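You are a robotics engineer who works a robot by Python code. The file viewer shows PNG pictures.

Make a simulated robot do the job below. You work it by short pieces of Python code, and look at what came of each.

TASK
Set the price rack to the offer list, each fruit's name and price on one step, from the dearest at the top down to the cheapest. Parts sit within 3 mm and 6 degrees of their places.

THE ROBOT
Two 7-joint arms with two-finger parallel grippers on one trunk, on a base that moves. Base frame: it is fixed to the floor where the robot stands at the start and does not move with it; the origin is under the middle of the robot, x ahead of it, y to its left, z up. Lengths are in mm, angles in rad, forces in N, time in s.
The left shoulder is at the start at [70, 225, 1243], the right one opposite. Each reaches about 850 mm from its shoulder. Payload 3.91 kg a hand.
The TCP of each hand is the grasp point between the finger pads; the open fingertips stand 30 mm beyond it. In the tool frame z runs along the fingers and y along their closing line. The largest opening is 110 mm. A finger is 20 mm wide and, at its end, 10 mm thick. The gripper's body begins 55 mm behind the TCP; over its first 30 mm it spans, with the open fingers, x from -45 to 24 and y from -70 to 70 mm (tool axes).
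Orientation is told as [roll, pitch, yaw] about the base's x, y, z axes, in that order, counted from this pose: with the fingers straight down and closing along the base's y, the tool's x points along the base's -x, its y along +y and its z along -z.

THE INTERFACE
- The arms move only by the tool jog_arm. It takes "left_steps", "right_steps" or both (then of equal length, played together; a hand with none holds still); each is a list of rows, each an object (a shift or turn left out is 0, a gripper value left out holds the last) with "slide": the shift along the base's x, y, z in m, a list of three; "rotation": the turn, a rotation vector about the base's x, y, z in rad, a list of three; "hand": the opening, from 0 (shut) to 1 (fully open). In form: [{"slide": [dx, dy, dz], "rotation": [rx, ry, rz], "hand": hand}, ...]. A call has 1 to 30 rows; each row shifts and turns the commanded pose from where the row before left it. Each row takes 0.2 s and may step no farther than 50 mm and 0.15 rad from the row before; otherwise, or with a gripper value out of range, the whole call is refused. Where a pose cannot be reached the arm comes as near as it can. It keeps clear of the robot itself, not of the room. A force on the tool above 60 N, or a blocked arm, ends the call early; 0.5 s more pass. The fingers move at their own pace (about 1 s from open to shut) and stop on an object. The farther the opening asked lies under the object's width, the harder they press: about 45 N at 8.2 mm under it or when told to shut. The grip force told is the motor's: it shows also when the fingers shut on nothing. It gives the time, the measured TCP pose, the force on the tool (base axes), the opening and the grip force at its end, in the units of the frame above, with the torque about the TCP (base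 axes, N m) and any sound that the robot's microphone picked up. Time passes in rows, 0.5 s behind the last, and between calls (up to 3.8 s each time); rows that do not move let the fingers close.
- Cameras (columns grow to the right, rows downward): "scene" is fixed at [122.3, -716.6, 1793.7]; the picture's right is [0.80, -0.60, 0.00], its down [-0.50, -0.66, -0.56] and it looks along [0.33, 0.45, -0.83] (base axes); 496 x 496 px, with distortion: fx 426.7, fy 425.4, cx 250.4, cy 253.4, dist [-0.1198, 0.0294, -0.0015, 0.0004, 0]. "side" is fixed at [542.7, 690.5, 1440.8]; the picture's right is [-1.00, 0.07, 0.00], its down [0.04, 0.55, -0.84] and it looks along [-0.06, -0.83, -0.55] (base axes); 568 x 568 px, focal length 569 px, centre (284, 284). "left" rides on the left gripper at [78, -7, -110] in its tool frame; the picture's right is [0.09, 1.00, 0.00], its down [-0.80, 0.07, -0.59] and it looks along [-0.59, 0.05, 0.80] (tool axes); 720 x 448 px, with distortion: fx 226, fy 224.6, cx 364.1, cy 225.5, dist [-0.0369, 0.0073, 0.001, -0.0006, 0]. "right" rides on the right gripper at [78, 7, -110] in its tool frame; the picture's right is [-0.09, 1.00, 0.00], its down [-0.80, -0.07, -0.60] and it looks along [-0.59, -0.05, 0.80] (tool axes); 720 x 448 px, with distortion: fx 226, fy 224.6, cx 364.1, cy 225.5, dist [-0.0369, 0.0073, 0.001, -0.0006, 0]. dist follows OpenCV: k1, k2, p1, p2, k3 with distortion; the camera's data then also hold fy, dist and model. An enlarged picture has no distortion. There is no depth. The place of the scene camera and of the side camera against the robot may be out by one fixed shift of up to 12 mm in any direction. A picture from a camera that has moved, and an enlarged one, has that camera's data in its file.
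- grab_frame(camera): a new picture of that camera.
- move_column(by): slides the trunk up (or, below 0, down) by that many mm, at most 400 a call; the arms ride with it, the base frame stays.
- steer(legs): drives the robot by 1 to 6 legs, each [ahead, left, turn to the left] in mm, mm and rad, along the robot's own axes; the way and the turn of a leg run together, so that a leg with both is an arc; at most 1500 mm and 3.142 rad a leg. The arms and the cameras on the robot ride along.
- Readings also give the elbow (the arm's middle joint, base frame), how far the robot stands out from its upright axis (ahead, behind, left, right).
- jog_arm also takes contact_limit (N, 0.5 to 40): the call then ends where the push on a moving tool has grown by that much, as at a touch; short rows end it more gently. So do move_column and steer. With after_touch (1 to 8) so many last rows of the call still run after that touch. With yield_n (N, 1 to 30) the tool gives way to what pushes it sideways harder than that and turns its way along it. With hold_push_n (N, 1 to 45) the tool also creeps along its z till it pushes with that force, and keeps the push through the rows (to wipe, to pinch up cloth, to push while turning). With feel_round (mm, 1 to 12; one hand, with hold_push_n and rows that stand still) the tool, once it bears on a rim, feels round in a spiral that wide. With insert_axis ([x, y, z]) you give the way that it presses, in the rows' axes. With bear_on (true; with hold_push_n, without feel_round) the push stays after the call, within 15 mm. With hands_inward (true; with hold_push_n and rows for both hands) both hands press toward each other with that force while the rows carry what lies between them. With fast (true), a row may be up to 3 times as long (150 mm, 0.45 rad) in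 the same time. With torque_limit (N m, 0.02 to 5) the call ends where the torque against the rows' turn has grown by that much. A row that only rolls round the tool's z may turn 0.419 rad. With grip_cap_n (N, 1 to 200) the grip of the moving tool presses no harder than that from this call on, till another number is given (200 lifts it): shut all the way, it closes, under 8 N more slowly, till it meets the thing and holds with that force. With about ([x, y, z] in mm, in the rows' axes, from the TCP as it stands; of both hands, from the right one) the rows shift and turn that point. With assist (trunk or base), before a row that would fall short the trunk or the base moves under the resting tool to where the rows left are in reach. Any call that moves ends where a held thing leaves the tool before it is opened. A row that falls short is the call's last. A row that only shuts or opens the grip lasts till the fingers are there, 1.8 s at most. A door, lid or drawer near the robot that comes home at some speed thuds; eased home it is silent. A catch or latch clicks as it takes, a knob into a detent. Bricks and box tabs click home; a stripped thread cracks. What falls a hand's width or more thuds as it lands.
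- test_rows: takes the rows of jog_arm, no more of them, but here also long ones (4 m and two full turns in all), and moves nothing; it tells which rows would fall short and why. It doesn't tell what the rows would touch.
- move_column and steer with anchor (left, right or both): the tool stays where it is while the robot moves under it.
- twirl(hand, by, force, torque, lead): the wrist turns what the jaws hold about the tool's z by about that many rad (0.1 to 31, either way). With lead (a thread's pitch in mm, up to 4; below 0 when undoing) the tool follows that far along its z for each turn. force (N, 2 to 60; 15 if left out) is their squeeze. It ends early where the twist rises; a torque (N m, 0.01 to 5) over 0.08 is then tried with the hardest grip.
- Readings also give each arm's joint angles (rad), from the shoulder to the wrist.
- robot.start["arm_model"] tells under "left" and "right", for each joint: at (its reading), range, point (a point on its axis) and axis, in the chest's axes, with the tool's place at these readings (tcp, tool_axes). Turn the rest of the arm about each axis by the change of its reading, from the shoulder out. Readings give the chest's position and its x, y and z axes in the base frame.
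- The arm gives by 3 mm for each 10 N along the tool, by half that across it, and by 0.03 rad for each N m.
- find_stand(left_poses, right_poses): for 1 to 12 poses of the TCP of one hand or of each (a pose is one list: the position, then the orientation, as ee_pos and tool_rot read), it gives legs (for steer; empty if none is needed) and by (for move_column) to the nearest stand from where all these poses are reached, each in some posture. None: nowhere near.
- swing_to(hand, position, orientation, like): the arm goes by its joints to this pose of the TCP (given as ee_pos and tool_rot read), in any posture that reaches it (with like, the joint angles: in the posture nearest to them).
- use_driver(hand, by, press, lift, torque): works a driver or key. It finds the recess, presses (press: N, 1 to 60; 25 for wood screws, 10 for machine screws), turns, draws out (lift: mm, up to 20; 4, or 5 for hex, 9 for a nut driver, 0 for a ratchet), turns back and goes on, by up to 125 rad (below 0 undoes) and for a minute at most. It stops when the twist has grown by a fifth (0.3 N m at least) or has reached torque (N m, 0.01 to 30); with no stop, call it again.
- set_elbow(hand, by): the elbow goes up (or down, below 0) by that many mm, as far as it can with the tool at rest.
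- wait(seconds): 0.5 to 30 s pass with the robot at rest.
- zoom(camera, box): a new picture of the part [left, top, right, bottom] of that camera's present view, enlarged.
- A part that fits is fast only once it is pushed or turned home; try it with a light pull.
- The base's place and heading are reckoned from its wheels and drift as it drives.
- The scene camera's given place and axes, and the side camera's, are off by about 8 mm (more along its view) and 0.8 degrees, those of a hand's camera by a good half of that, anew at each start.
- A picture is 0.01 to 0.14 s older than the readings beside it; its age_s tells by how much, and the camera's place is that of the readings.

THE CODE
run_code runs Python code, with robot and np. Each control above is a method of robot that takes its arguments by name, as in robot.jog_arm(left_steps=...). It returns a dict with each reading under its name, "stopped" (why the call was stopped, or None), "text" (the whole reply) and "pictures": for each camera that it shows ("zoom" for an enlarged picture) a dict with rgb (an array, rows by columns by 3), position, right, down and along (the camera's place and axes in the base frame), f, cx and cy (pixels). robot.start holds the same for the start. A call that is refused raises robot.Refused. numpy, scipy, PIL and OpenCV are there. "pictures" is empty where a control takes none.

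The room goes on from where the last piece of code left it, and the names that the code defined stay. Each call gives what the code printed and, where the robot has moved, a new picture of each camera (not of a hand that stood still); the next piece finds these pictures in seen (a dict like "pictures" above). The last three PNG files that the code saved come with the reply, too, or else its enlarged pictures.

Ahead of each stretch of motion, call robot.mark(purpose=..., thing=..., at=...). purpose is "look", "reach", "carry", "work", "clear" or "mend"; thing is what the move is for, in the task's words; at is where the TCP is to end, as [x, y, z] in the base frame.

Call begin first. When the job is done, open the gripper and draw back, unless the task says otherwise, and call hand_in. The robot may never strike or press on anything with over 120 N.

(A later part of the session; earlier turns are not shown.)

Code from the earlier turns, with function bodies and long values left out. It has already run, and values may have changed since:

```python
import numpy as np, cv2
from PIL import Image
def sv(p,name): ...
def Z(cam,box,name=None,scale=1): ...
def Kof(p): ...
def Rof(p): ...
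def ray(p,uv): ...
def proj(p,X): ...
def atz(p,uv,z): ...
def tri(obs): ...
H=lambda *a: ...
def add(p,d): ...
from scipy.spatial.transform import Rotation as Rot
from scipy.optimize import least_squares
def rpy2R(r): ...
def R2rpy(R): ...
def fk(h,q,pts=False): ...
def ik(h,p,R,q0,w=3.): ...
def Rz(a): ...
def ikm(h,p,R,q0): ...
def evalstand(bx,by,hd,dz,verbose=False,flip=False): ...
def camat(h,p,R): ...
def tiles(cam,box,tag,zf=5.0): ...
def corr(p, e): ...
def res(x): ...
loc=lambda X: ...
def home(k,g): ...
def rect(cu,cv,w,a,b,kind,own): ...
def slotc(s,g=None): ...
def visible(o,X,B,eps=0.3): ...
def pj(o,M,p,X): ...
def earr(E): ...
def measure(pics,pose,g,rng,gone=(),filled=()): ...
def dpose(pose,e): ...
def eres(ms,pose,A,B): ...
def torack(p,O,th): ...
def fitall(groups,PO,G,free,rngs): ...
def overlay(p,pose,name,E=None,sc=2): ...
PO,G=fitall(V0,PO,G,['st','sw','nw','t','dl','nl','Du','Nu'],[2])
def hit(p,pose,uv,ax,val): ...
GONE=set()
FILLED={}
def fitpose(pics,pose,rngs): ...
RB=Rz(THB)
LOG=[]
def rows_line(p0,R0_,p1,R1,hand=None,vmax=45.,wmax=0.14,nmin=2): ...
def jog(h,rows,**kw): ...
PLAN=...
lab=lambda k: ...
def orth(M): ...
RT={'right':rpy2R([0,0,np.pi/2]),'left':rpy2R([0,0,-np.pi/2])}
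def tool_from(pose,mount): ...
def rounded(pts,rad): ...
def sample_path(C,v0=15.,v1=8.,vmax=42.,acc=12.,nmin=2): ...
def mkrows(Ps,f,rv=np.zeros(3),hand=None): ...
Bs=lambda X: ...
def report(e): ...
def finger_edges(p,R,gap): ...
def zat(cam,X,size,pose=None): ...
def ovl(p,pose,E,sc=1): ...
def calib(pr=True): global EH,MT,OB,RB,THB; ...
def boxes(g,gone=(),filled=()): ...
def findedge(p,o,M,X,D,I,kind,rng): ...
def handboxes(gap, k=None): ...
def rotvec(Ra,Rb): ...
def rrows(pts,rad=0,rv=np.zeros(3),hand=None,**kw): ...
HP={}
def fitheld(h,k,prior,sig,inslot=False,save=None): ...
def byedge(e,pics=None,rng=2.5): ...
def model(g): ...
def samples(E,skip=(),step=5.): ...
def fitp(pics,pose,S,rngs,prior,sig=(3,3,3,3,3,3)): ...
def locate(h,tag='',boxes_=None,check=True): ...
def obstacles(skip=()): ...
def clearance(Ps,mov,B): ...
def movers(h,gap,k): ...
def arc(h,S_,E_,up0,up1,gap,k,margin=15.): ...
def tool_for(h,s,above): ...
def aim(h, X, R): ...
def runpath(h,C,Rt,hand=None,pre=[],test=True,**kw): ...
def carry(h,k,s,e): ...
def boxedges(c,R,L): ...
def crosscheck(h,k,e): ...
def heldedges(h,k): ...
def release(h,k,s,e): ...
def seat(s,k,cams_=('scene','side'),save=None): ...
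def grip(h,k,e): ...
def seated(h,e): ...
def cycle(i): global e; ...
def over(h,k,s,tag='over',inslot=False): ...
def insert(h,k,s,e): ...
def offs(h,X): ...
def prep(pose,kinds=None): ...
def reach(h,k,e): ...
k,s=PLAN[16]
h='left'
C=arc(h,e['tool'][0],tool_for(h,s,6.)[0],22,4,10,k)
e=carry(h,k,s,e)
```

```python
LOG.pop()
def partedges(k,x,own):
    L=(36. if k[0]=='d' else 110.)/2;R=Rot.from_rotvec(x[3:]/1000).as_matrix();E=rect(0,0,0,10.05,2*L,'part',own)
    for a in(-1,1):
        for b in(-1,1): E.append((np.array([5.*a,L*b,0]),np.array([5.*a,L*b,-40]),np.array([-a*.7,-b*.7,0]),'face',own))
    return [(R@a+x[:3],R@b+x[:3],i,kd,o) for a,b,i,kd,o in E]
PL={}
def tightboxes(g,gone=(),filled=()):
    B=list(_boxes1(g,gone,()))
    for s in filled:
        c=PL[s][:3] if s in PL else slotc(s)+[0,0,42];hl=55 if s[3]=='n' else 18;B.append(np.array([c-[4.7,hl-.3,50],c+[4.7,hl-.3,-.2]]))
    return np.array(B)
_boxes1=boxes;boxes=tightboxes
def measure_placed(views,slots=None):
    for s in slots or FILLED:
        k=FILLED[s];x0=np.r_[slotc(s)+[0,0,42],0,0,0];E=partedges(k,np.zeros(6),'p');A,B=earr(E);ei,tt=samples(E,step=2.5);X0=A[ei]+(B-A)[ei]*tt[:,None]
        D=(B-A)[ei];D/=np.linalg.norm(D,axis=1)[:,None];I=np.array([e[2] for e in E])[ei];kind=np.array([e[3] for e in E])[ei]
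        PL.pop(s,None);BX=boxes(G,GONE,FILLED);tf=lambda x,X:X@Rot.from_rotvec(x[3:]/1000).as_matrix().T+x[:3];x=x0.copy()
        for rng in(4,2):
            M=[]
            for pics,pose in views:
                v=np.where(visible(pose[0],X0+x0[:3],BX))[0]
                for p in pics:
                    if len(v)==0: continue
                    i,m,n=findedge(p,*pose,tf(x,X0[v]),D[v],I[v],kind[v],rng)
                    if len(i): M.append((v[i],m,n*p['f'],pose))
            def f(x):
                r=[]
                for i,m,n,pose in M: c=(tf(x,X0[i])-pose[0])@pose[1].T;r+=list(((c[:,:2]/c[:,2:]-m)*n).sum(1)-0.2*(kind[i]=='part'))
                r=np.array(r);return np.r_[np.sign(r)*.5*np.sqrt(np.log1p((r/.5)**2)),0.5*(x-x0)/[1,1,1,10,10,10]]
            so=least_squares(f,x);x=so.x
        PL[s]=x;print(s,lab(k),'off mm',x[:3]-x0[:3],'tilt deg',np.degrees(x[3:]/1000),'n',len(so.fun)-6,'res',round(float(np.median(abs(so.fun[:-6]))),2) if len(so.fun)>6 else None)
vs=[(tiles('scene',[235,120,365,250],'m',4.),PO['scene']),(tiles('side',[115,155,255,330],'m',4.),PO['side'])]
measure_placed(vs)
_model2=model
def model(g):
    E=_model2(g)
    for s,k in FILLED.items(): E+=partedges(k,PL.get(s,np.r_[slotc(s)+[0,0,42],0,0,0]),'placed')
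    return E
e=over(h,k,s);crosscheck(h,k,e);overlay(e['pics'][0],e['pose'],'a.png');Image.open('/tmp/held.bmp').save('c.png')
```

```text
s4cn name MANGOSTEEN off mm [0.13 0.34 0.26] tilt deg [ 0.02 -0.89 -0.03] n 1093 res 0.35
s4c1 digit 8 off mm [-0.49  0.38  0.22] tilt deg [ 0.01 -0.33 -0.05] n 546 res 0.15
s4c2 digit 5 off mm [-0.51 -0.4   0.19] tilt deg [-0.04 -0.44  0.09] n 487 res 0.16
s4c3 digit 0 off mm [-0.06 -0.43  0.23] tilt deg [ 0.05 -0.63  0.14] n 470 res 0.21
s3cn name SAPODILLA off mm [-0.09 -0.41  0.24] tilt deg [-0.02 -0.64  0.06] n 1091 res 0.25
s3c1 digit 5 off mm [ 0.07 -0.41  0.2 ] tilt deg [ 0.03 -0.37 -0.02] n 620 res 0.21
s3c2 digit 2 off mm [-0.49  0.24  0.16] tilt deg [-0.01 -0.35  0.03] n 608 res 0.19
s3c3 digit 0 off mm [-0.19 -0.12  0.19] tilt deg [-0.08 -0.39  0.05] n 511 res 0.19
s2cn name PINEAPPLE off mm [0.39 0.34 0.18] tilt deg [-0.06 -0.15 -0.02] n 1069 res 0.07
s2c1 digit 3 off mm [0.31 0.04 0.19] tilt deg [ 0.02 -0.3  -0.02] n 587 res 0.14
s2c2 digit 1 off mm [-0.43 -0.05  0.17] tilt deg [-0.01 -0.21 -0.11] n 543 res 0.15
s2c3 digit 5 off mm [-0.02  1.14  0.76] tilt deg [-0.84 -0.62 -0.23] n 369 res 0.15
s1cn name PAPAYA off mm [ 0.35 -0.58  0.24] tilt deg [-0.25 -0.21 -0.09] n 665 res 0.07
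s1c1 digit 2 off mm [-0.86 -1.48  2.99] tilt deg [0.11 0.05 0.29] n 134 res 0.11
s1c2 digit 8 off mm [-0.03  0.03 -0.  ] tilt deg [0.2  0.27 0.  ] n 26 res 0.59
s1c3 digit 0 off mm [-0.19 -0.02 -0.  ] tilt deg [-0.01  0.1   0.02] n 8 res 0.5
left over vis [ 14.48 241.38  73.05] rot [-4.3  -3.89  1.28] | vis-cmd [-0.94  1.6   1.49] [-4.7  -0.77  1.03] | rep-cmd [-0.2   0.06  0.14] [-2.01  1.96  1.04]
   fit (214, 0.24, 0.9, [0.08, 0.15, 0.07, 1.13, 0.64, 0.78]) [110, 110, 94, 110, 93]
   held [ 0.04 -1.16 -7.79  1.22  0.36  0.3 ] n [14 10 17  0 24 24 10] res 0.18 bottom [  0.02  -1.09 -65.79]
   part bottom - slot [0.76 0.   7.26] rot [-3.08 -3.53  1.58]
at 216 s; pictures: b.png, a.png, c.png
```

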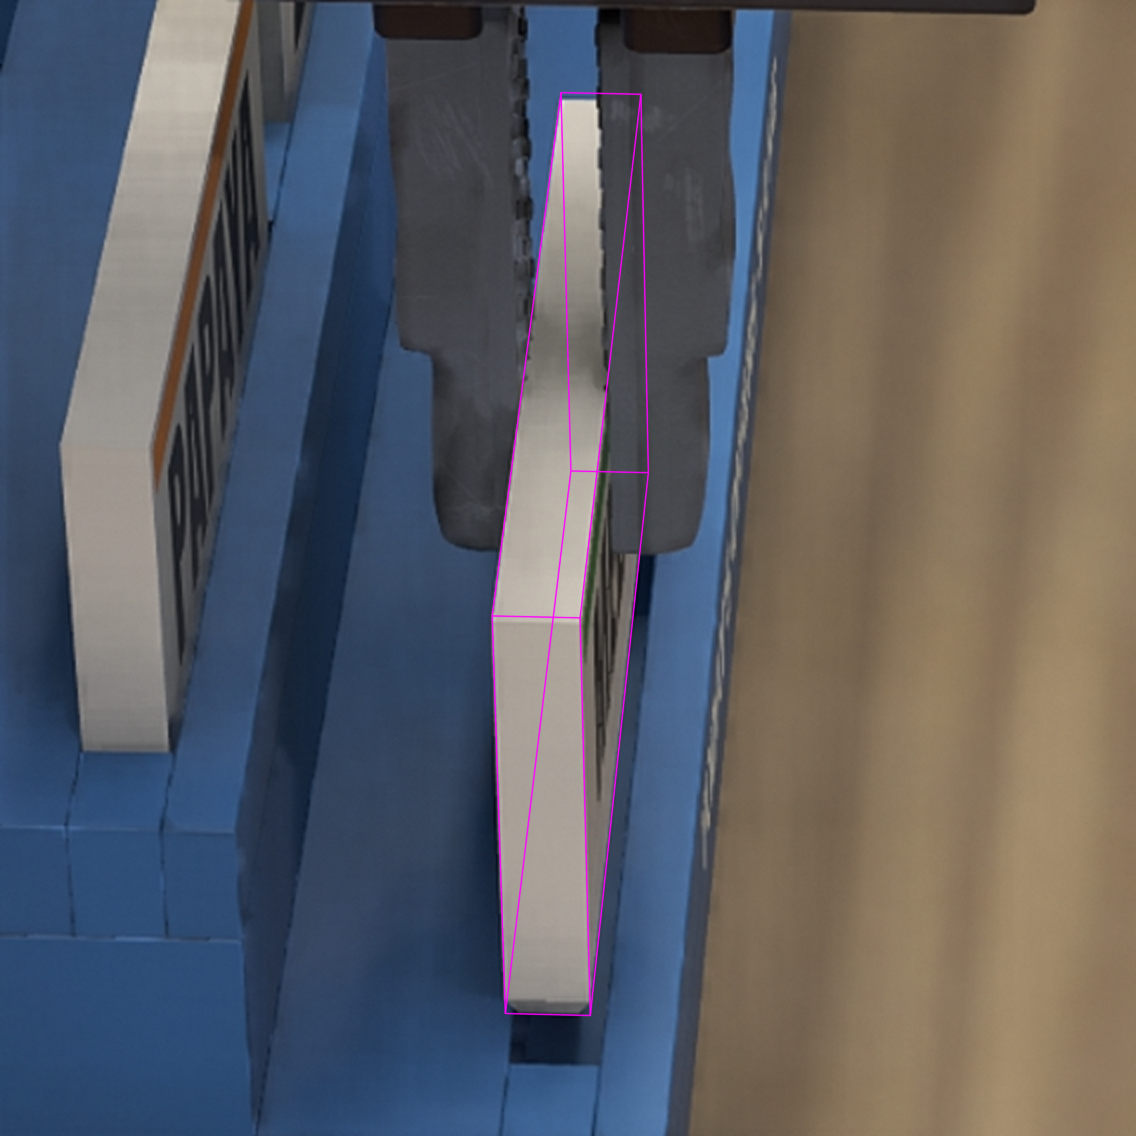

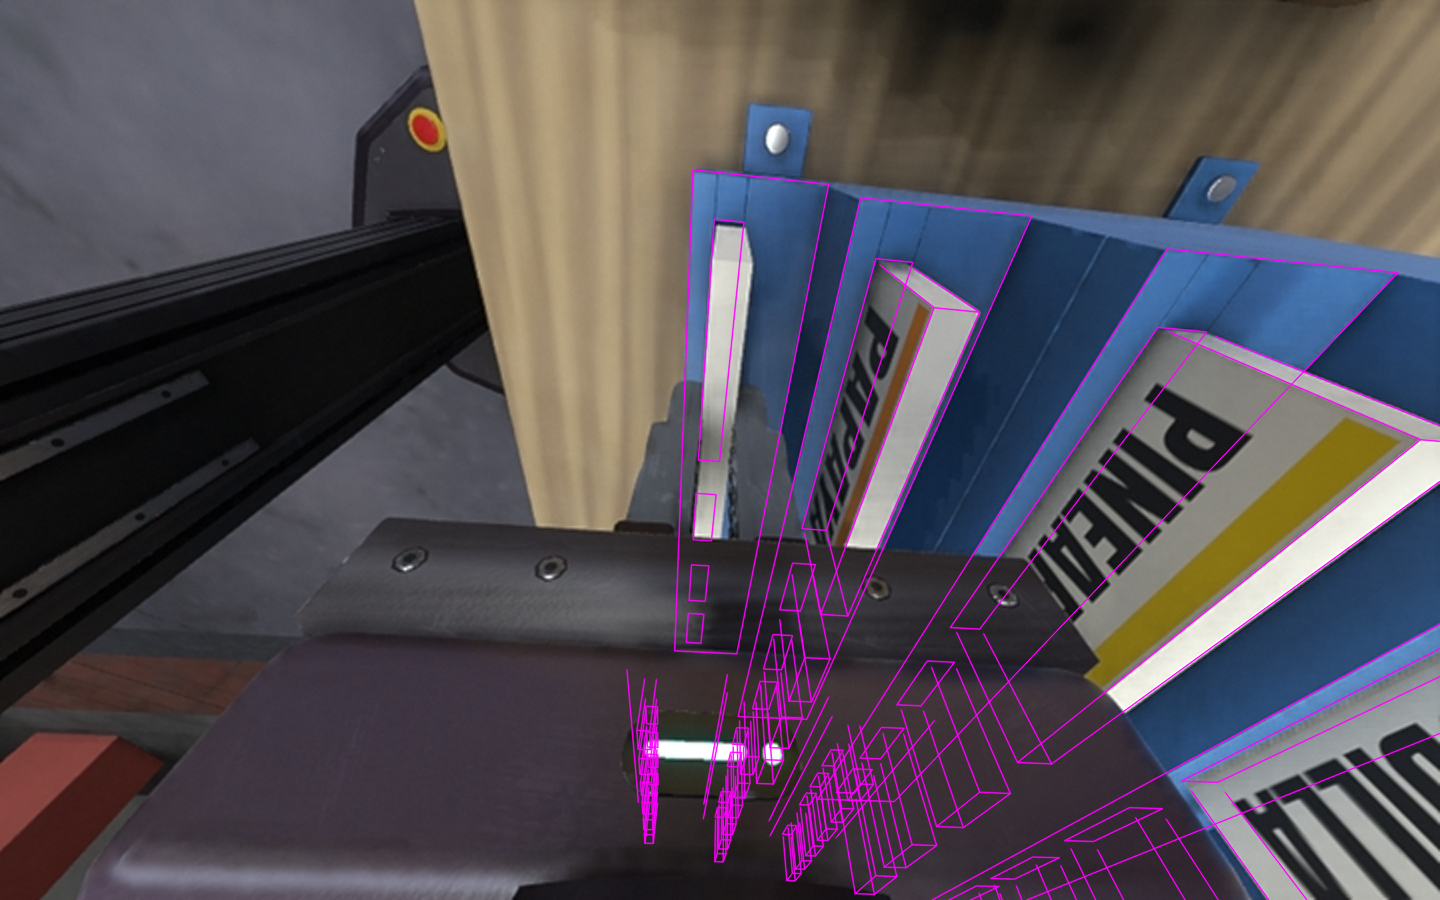

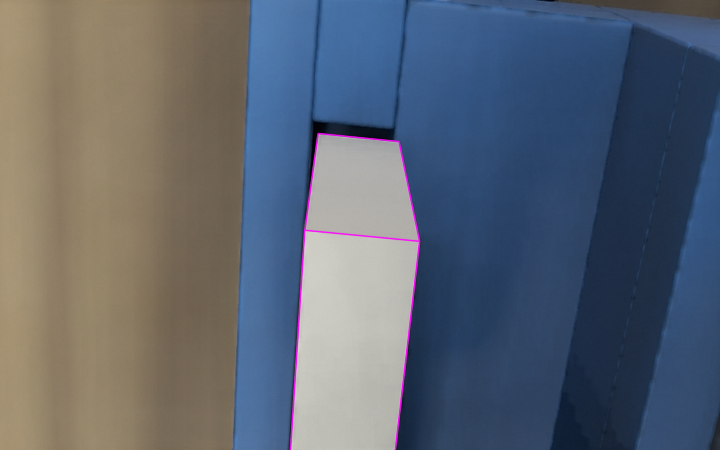

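```python
for s_ in('s1c1','s1c2','s1c3','s2c3'): PL.pop(s_)
e['bottom'][1]+=0.3
e=insert(h,k,s,e);seated(h,e);release(h,k,s,e)
def park(h,k,e,tg):
    p=e['tool'][0];tg=np.array(tg,float);t=np.linspace(0,1,40)[:,None];S1=p+[0,0,32];M_=S1+[0,0,0.7*(tg[2]-S1[2])]
    C=np.vstack([p,(1-t)**2*S1+2*t*(1-t)*M_+t*t*tg]);Ps,f=sample_path(C,v0=12,v1=10,acc=9,vmax=44);rows=mkrows(Ps@RB.T,f)
    B=obstacles();c24=clearance(Ps,movers(h,24,None),B);c110=clearance(Ps,np.vstack([movers(h,g,None) for g in(24,50,80,110)]),B);print(c24,c110)
    for i,w in enumerate(rows):
        if c110[i:].min()>25: w['hand']=1.0
    tx=robot.test_rows(**{h+'_steps':rows})['text'];assert 'every row' in tx,tx
    robot.mark(purpose='clear',thing=lab(k),at=Bs(tg).tolist());return jog(h,rows)
r=park(h,k,e,[-90,540,190])
vs=[(tiles('scene',[235,150,345,250],'m',4.),PO['scene']),(tiles('side',[165,195,285,350],'m',4.),PO['side'])]
measure_placed(vs,['s2c3','s1cn','s1c1','s1c2','s1c3','s0cn']);seat(s,k)
```

```text
left stopped None | pos [529.2, -102.8, 879.8] cmd [ 529.5 -103.1  876.4] rot [0.003, 0.001, -1.671] F [-0.7, 0.5, 5.5] T [-0.05, 0.07, 0.02] gap 9.1 23.2 q [1.492, 0.426, -2.155, 1.958, -1.014, -0.295, 1.37] chest z 1326.1
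left in vis [ 13.31 241.13  50.08] rot [ 0.31 -6.76  2.04] | vis-cmd [-1.36  1.65  2.79] [-0.09 -3.63  1.8 ] | rep-cmd [1.1  1.06 2.67] [-1.3  -1.7   1.04]
   fit (152, 0.21, 0.84, [0.1, 0.17, 0.08, 1.53, 0.74, 0.88]) [59, 50, 52, 56, 59]
   held [ 0.04 -1.14 -7.78  2.78  0.1   0.11] n [14 10 17  0 17 17  0] res 0.07 bottom [  0.03  -0.98 -65.78]
   part bottom - slot [ -0.21   0.17 -15.7 ] rot [ 3.09 -6.65  2.15]
left stopped None | pos [529.1, -102.8, 879.8] cmd [ 529.5 -103.1  876.4] rot [0.0, 0.001, -1.671] F [0.1, 0.0, 0.1] T [0.01, 0.01, -0.01] gap 24.3 0.1 q [1.492, 0.426, -2.154, 1.958, -1.016, -0.291, 1.37] chest z 1326.0
[-21.72 -10.71   8.57  23.66  36.01  54.24  82.72 114.12 128.32 141.85 152.86 161.35 168.6  170.32] [-26.66 -26.66 -20.66 -11.15  11.26  28.55  60.26  92.24 104.1  115.63 125.18 132.74 139.74 144.11]
left stopped None | pos [456.4, 204.7, 1016.9] cmd [ 457.1  204.7 1016.4] rot [0.003, -0.003, -1.673] F [0.4, 0.0, 0.4] T [-0.02, -0.03, -0.03] gap 110.1 0.1 q [1.651, 1.871, -1.817, 2.34, -1.459, -0.134, 0.361] chest z 1324.9
s2c3 digit 5 off mm [-0.12  2.04  1.15] tilt deg [-0.62 -0.4  -0.04] n 112 res 0.14
s1cn name PAPAYA off mm [ 0.4  -0.43  0.11] tilt deg [ 0.03 -0.14 -0.02] n 414 res 0.1
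s1c1 digit 2 off mm [0.34 0.38 0.15] tilt deg [0.15 0.02 0.06] n 168 res 0.17
s1c2 digit 8 off mm [-0.4   0.23  0.12] tilt deg [ 0.04 -0.45  0.35] n 137 res 0.18
s1c3 digit 0 off mm [ 0.22 -0.08  0.22] tilt deg [ 0.29 -0.73  1.39] n 138 res 0.38
s0cn name MELON off mm [-0.14  0.71  0.65] tilt deg [ 0.08 -0.13  0.08] n 280 res 0.08
at 223 s; pictures: scene, left, side, a.png
```

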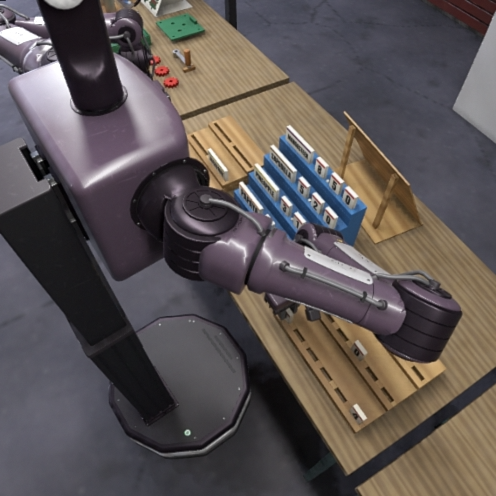

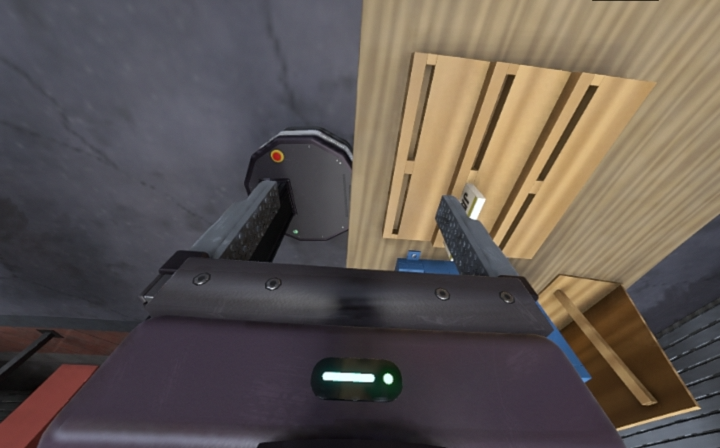

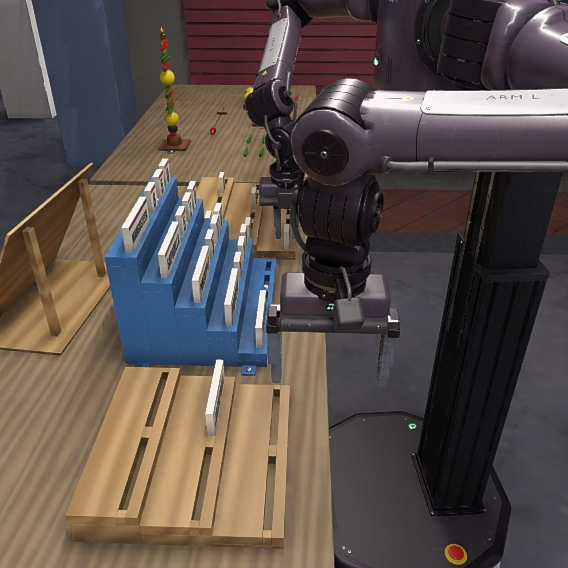

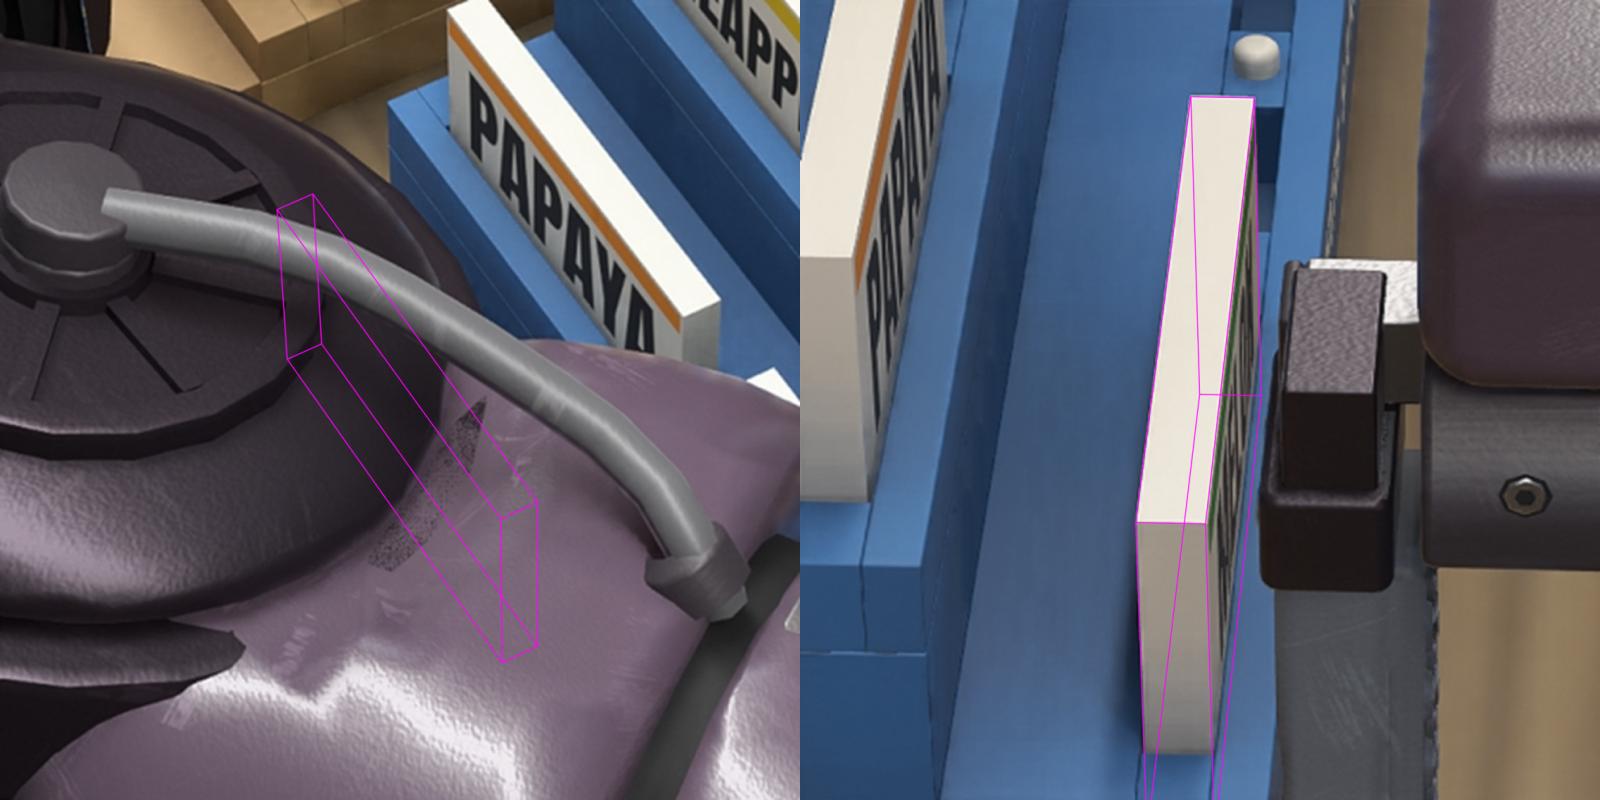

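```python
PL.pop('s2c3')
for s_ in('s1c1','s1c2','s1c3','s0cn'): PL[s_][3:]=0
k,s=PLAN[17];h='right'
e=locate(h,'around');e=grip(h,k,e);HP[h][4:]=[0,-0.5];e=carry(h,k,s,e);crosscheck(h,k,e);overlay(e['pics'][0],e['pose'],'a.png');Image.open('/tmp/held.bmp').save('c.png')
```

```text
right around vis [-19.62 -74.08  42.3 ] rot [-0.68  4.29 -0.68] | vis-cmd [-3.82 -0.77  1.59] [-1.4   5.58 -0.5 ] | rep-cmd [-2.14 -1.02  1.53] [-2.06  4.74 -2.36]
   fit (450, 0.23, 0.87, [0.1, 0.15, 0.09, 1.0, 0.7, 0.34]) [139, 139, 139, 139, 139]
right stopped None | pos [464.2, -411.3, 872.1] cmd [ 467.  -411.1  869.8] rot [-0.003, 0.0, 1.468] F [0.1, -0.2, 0.9] T [0.01, 0.02, 0.01] gap 9.2 22.3 q [1.368, 1.035, -2.173, 2.204, -0.953, -0.524, 1.136] chest z 1324.9
right gripped vis [-20.36 -74.13  42.15] rot [-1.17 -4.21 -1.34] | vis-cmd [-4.18 -0.83  1.45] [-1.88  1.37 -1.16] | rep-cmd [-3.72 -0.42  1.12] [ 1.13  3.11 -1.46]
   fit (352, 0.26, 0.84, [0.11, 0.21, 0.12, 1.18, 0.77, 0.54]) [119, 119, 119, 119, 119]
   prior [ 0.33 -0.86 -8.15  1.17  4.21  1.34]
   held [-0.   -0.67 -8.09 -0.99 -0.05 -4.1 ] n [ 0  8  9 19 24 34  0] res 0.13 bottom [ -0.    -0.73 -66.09]
   arc 240 (np.float64(33.073460851687535), np.float64(45.073460851687535)) apex 101.0
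right stopped None | pos [519.7, -197.6, 899.6] cmd [ 522.9 -197.9  899.5] rot [-0.003, 0.002, 1.468] F [0.1, -0.4, -0.5] T [-0.01, 0.01, 0.04] gap 9.2 22.8 q [1.419, 0.22, -1.983, 1.864, -1.183, -0.274, 1.726] chest z 1324.9
right over vis [ 13.97 143.5   70.92] rot [-1.21 -3.22 -1.81] | vis-cmd [-3.74 -1.01  0.61] [-4.63 -0.29 -3.31] | rep-cmd [-1.96 -1.15 -0.22] [-5.82  0.41 -3.03]
   fit (440, 0.27, 0.85, [0.06, 0.08, 0.05, 0.53, 0.44, 0.42]) [171, 171, 173, 171, 171]
   held [-0.02 -0.68 -8.06 -0.7  -0.27 -2.75] n [ 8  8 17 20 32 44 10] res 0.13 bottom [ -0.    -0.72 -66.06]
   part bottom - slot [ 0.18 -0.3   4.87] rot [-1.91 -3.49 -4.56]
at 227 s; pictures: scene, right, side, b.png, a.png, c.png
```

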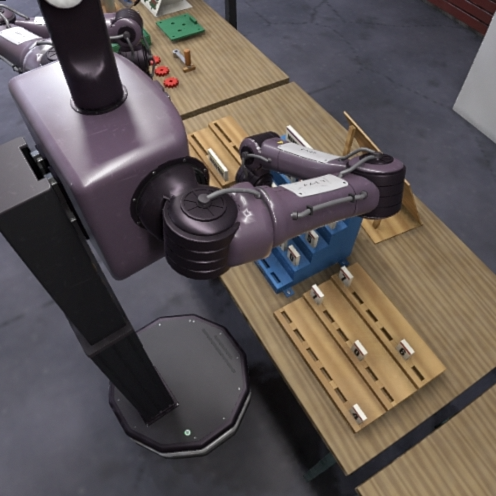

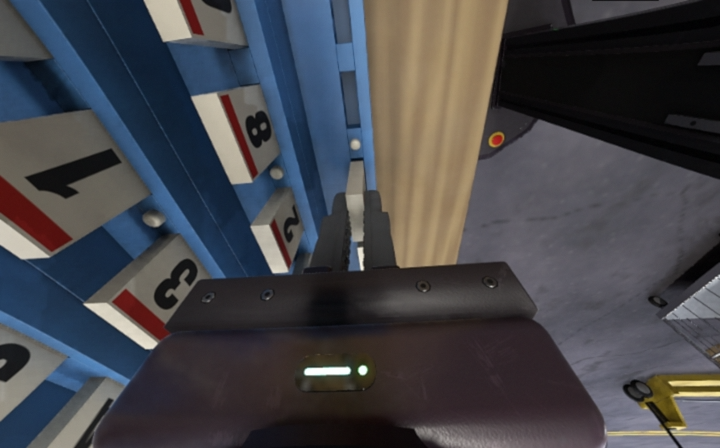

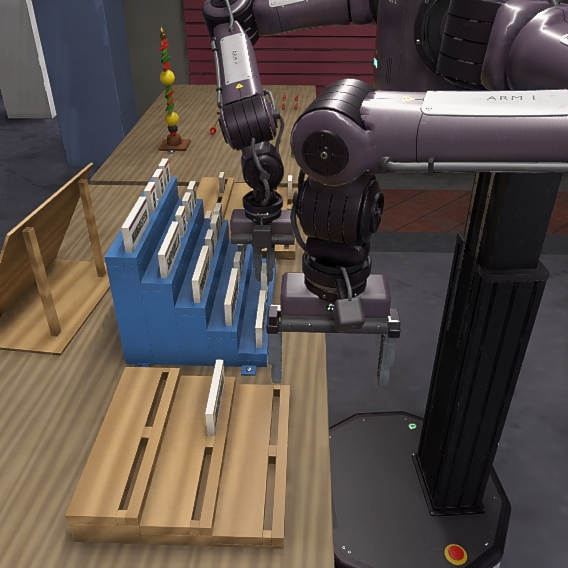

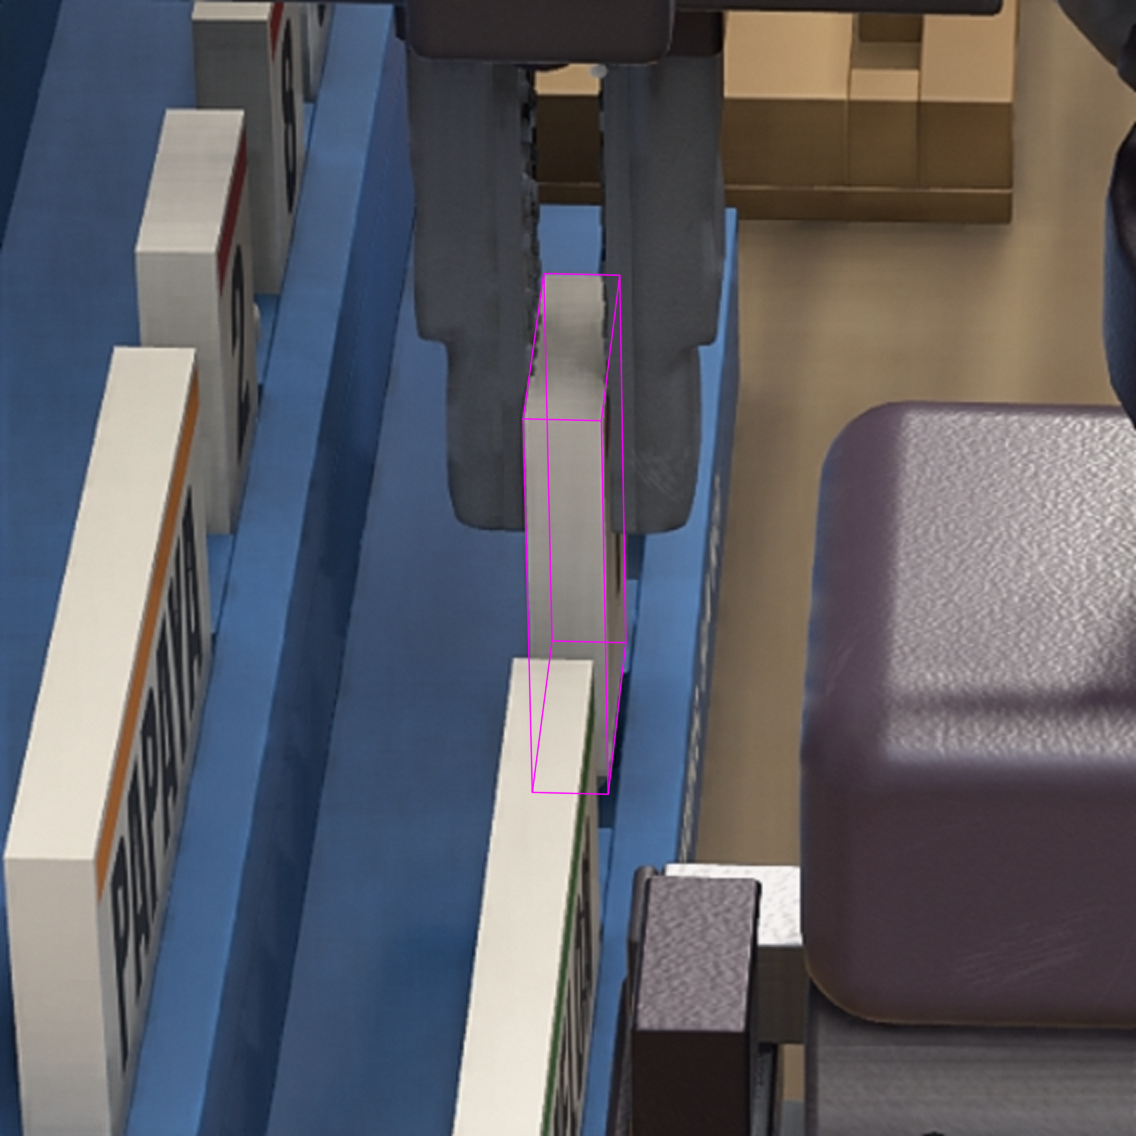

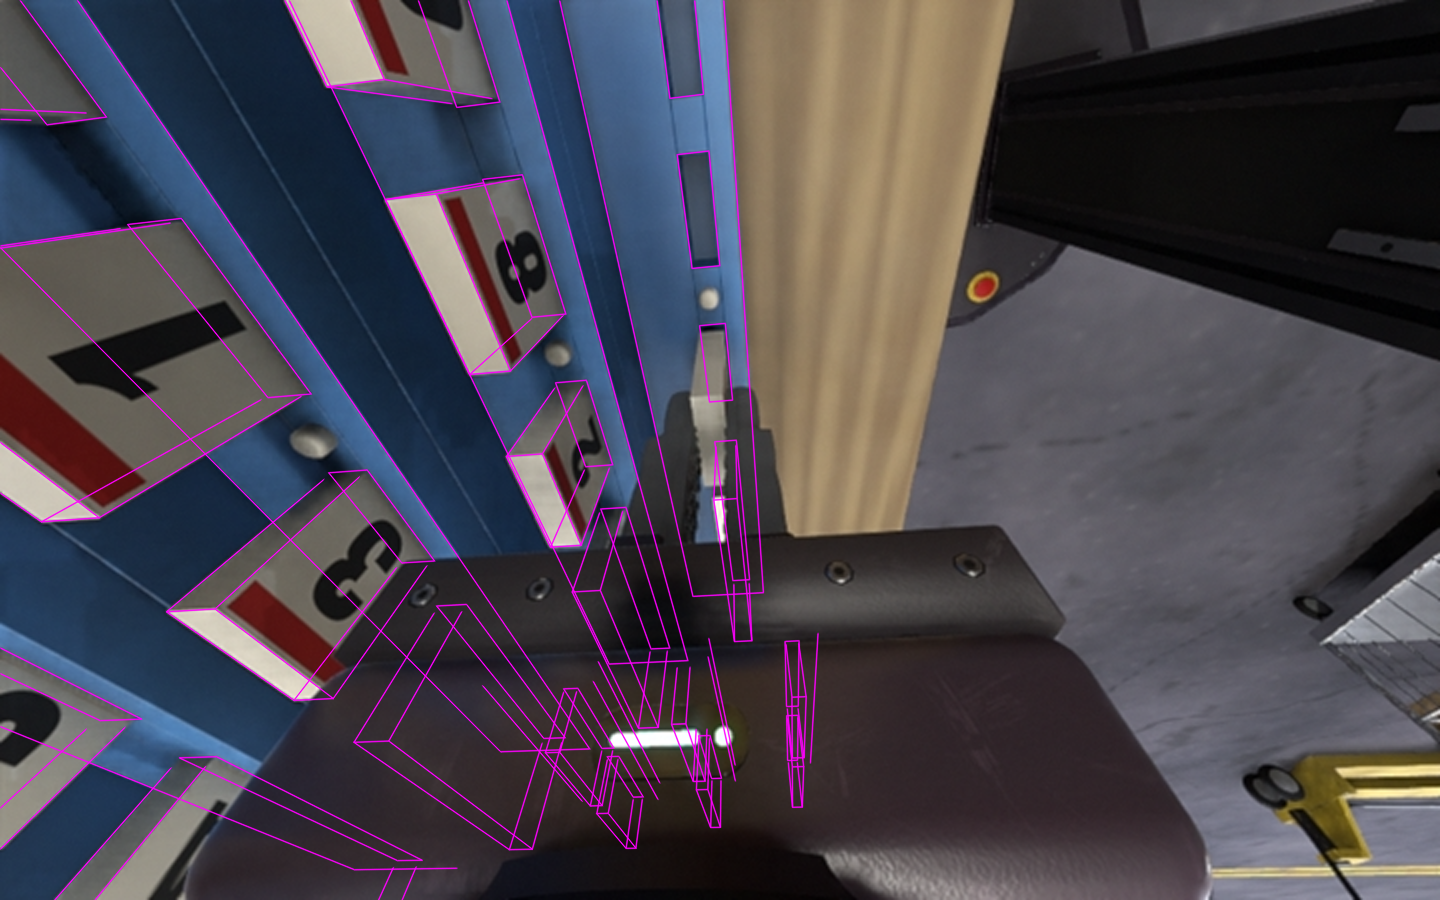

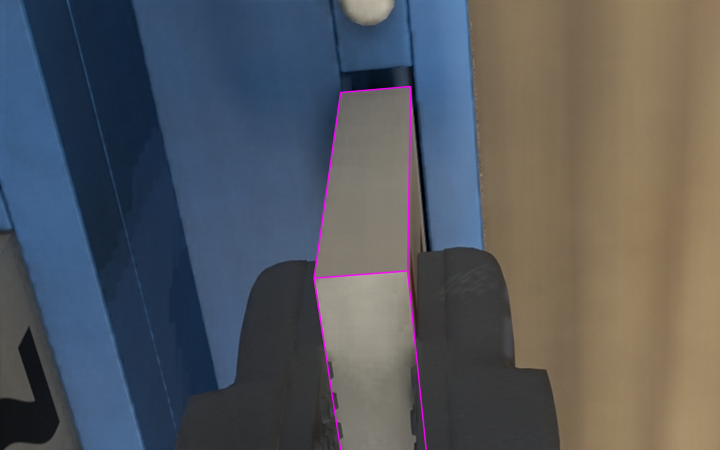

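```python
e=insert(h,k,s,e);seated(h,e);release(h,k,s,e)
k,s=PLAN[18];reach(h,k,e);e=locate(h,'around');e=grip(h,k,e);HP[h][4:]=[0,-1];e=carry(h,k,s,e);crosscheck(h,k,e);overlay(e['pics'][0],e['pose'],'a.png')
```

```text
right stopped None | pos [519.6, -198.6, 879.6] cmd [ 522.7 -197.6  877.6] rot [-0.006, 0.002, 1.468] F [-0.2, -2.4, 4.7] T [-0.03, 0.0, 0.02] gap 9.2 22.3 q [1.379, 0.206, -2.009, 1.819, -1.148, -0.304, 1.691] chest z 1325.0
right in vis [ 13.49 144.04  50.65] rot [-1.18 -5.04 -0.17] | vis-cmd [-4.05 -0.77  2.2 ] [-4.6  -2.11 -1.68] | rep-cmd [-4.13 -1.12  0.12] [-2.54 -2.75 -0.67]
   fit (308, 0.28, 0.81, [0.08, 0.08, 0.05, 0.57, 0.61, 0.5]) [133, 133, 128, 133, 133]
   held [-0.01 -0.71 -8.02 -1.81 -0.54 -2.52] n [ 9  8 19 20 20 34  0] res 0.1 bottom [  0.02  -0.81 -66.02]
   part bottom - slot [ -0.16   0.15 -15.37] rot [-2.98 -5.58 -2.7 ]
right stopped None | pos [519.9, -198.3, 879.1] cmd [ 522.7 -197.6  877.6] rot [-0.002, 0.004, 1.469] F [-0.8, 0.0, 0.5] T [0.0, 0.0, 0.03] gap 23.9 0.1 q [1.377, 0.206, -2.009, 1.813, -1.15, -0.298, 1.689] chest z 1324.9
   arc 533 (np.float64(75.02429620728856), np.float64(75.02429620728856)) apex 130.0
right stopped None | pos [434.8, -691.0, 869.5] cmd [ 438.  -689.3  870.2] rot [-0.002, 0.002, 1.469] F [-0.1, -0.2, 0.7] T [0.0, 0.02, -0.03] gap 23.9 0.1 q [1.511, 1.812, -2.215, 1.861, -0.885, -0.175, 0.086] chest z 1325.9
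right around vis [ -21.04 -354.88   41.92] rot [ 0.41 -2.34  0.32] | vis-cmd [-4.29 -1.87  0.88] [ 1.74  1.7  -0.46] | rep-cmd [-3.98 -2.27  0.47] [ 1.88  2.86 -1.23]
   fit (281, 0.18, 0.95, [0.14, 0.22, 0.19, 1.48, 0.95, 0.66]) [92, 92, 92, 92, 92]
right stopped None | pos [436.8, -690.7, 872.2] cmd [ 439.  -689.4  870.2] rot [0.002, 0.003, 1.469] F [0.2, -0.4, -0.4] T [0.04, 0.01, -0.01] gap 9.2 22.4 q [1.511, 1.803, -2.213, 1.859, -0.888, -0.173, 0.093] chest z 1325.9
right gripped vis [ -19.55 -353.86   42.29] rot [-0.26  1.96 -1.7 ] | vis-cmd [-3.85 -0.84  1.25] [ 1.08  6.   -2.49] | rep-cmd [-2.94  0.29  0.15] [ 1.9   5.45 -1.32]
   fit (162, 0.19, 0.94, [0.24, 0.44, 0.33, 2.36, 1.53, 1.08]) [50, 50, 50, 50, 50]
   prior [-0.43 -1.14 -8.29  0.26 -1.96  1.7 ]
   held [ 0.1  -0.67 -7.98  0.86  1.17 -2.52] n [ 5  8 13 19 21 34  0] res 0.19 bottom [  0.03  -0.62 -65.98]
   arc 468 (np.float64(65.82224374059217), np.float64(65.82224374059217)) apex 120.0
right stopped None | pos [514.8, -258.6, 902.2] cmd [ 517.1 -257.4  900. ] rot [-0.001, -0.002, 1.469] F [0.4, -0.6, -0.5] T [0.04, 0.0, 0.01] gap 9.1 22.8 q [1.363, 0.454, -1.943, 1.995, -1.215, -0.361, 1.614] chest z 1325.7
right over vis [14.64 84.5  71.49] rot [-0.83 -1.9  -2.46] | vis-cmd [-3.35 -0.17  0.68] [-3.3  -0.79 -5.27] | rep-cmd [-3.1  -0.42  1.83] [ 1.08 -0.   -3.29]
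   fit (415, 0.25, 0.88, [0.07, 0.08, 0.05, 0.48, 0.47, 0.45]) [141, 142, 140, 141, 141]
   held [ 0.05 -0.7  -7.91  0.07  0.37 -2.09] n [ 7  8 17 20 24 44 10] res 0.16 bottom [  0.03  -0.7  -65.91]
   part bottom - slot [0.8  0.75 5.58] rot [-0.75 -1.53 -4.55]
at 240 s; pictures: scene, right, side, b.png, a.png
```

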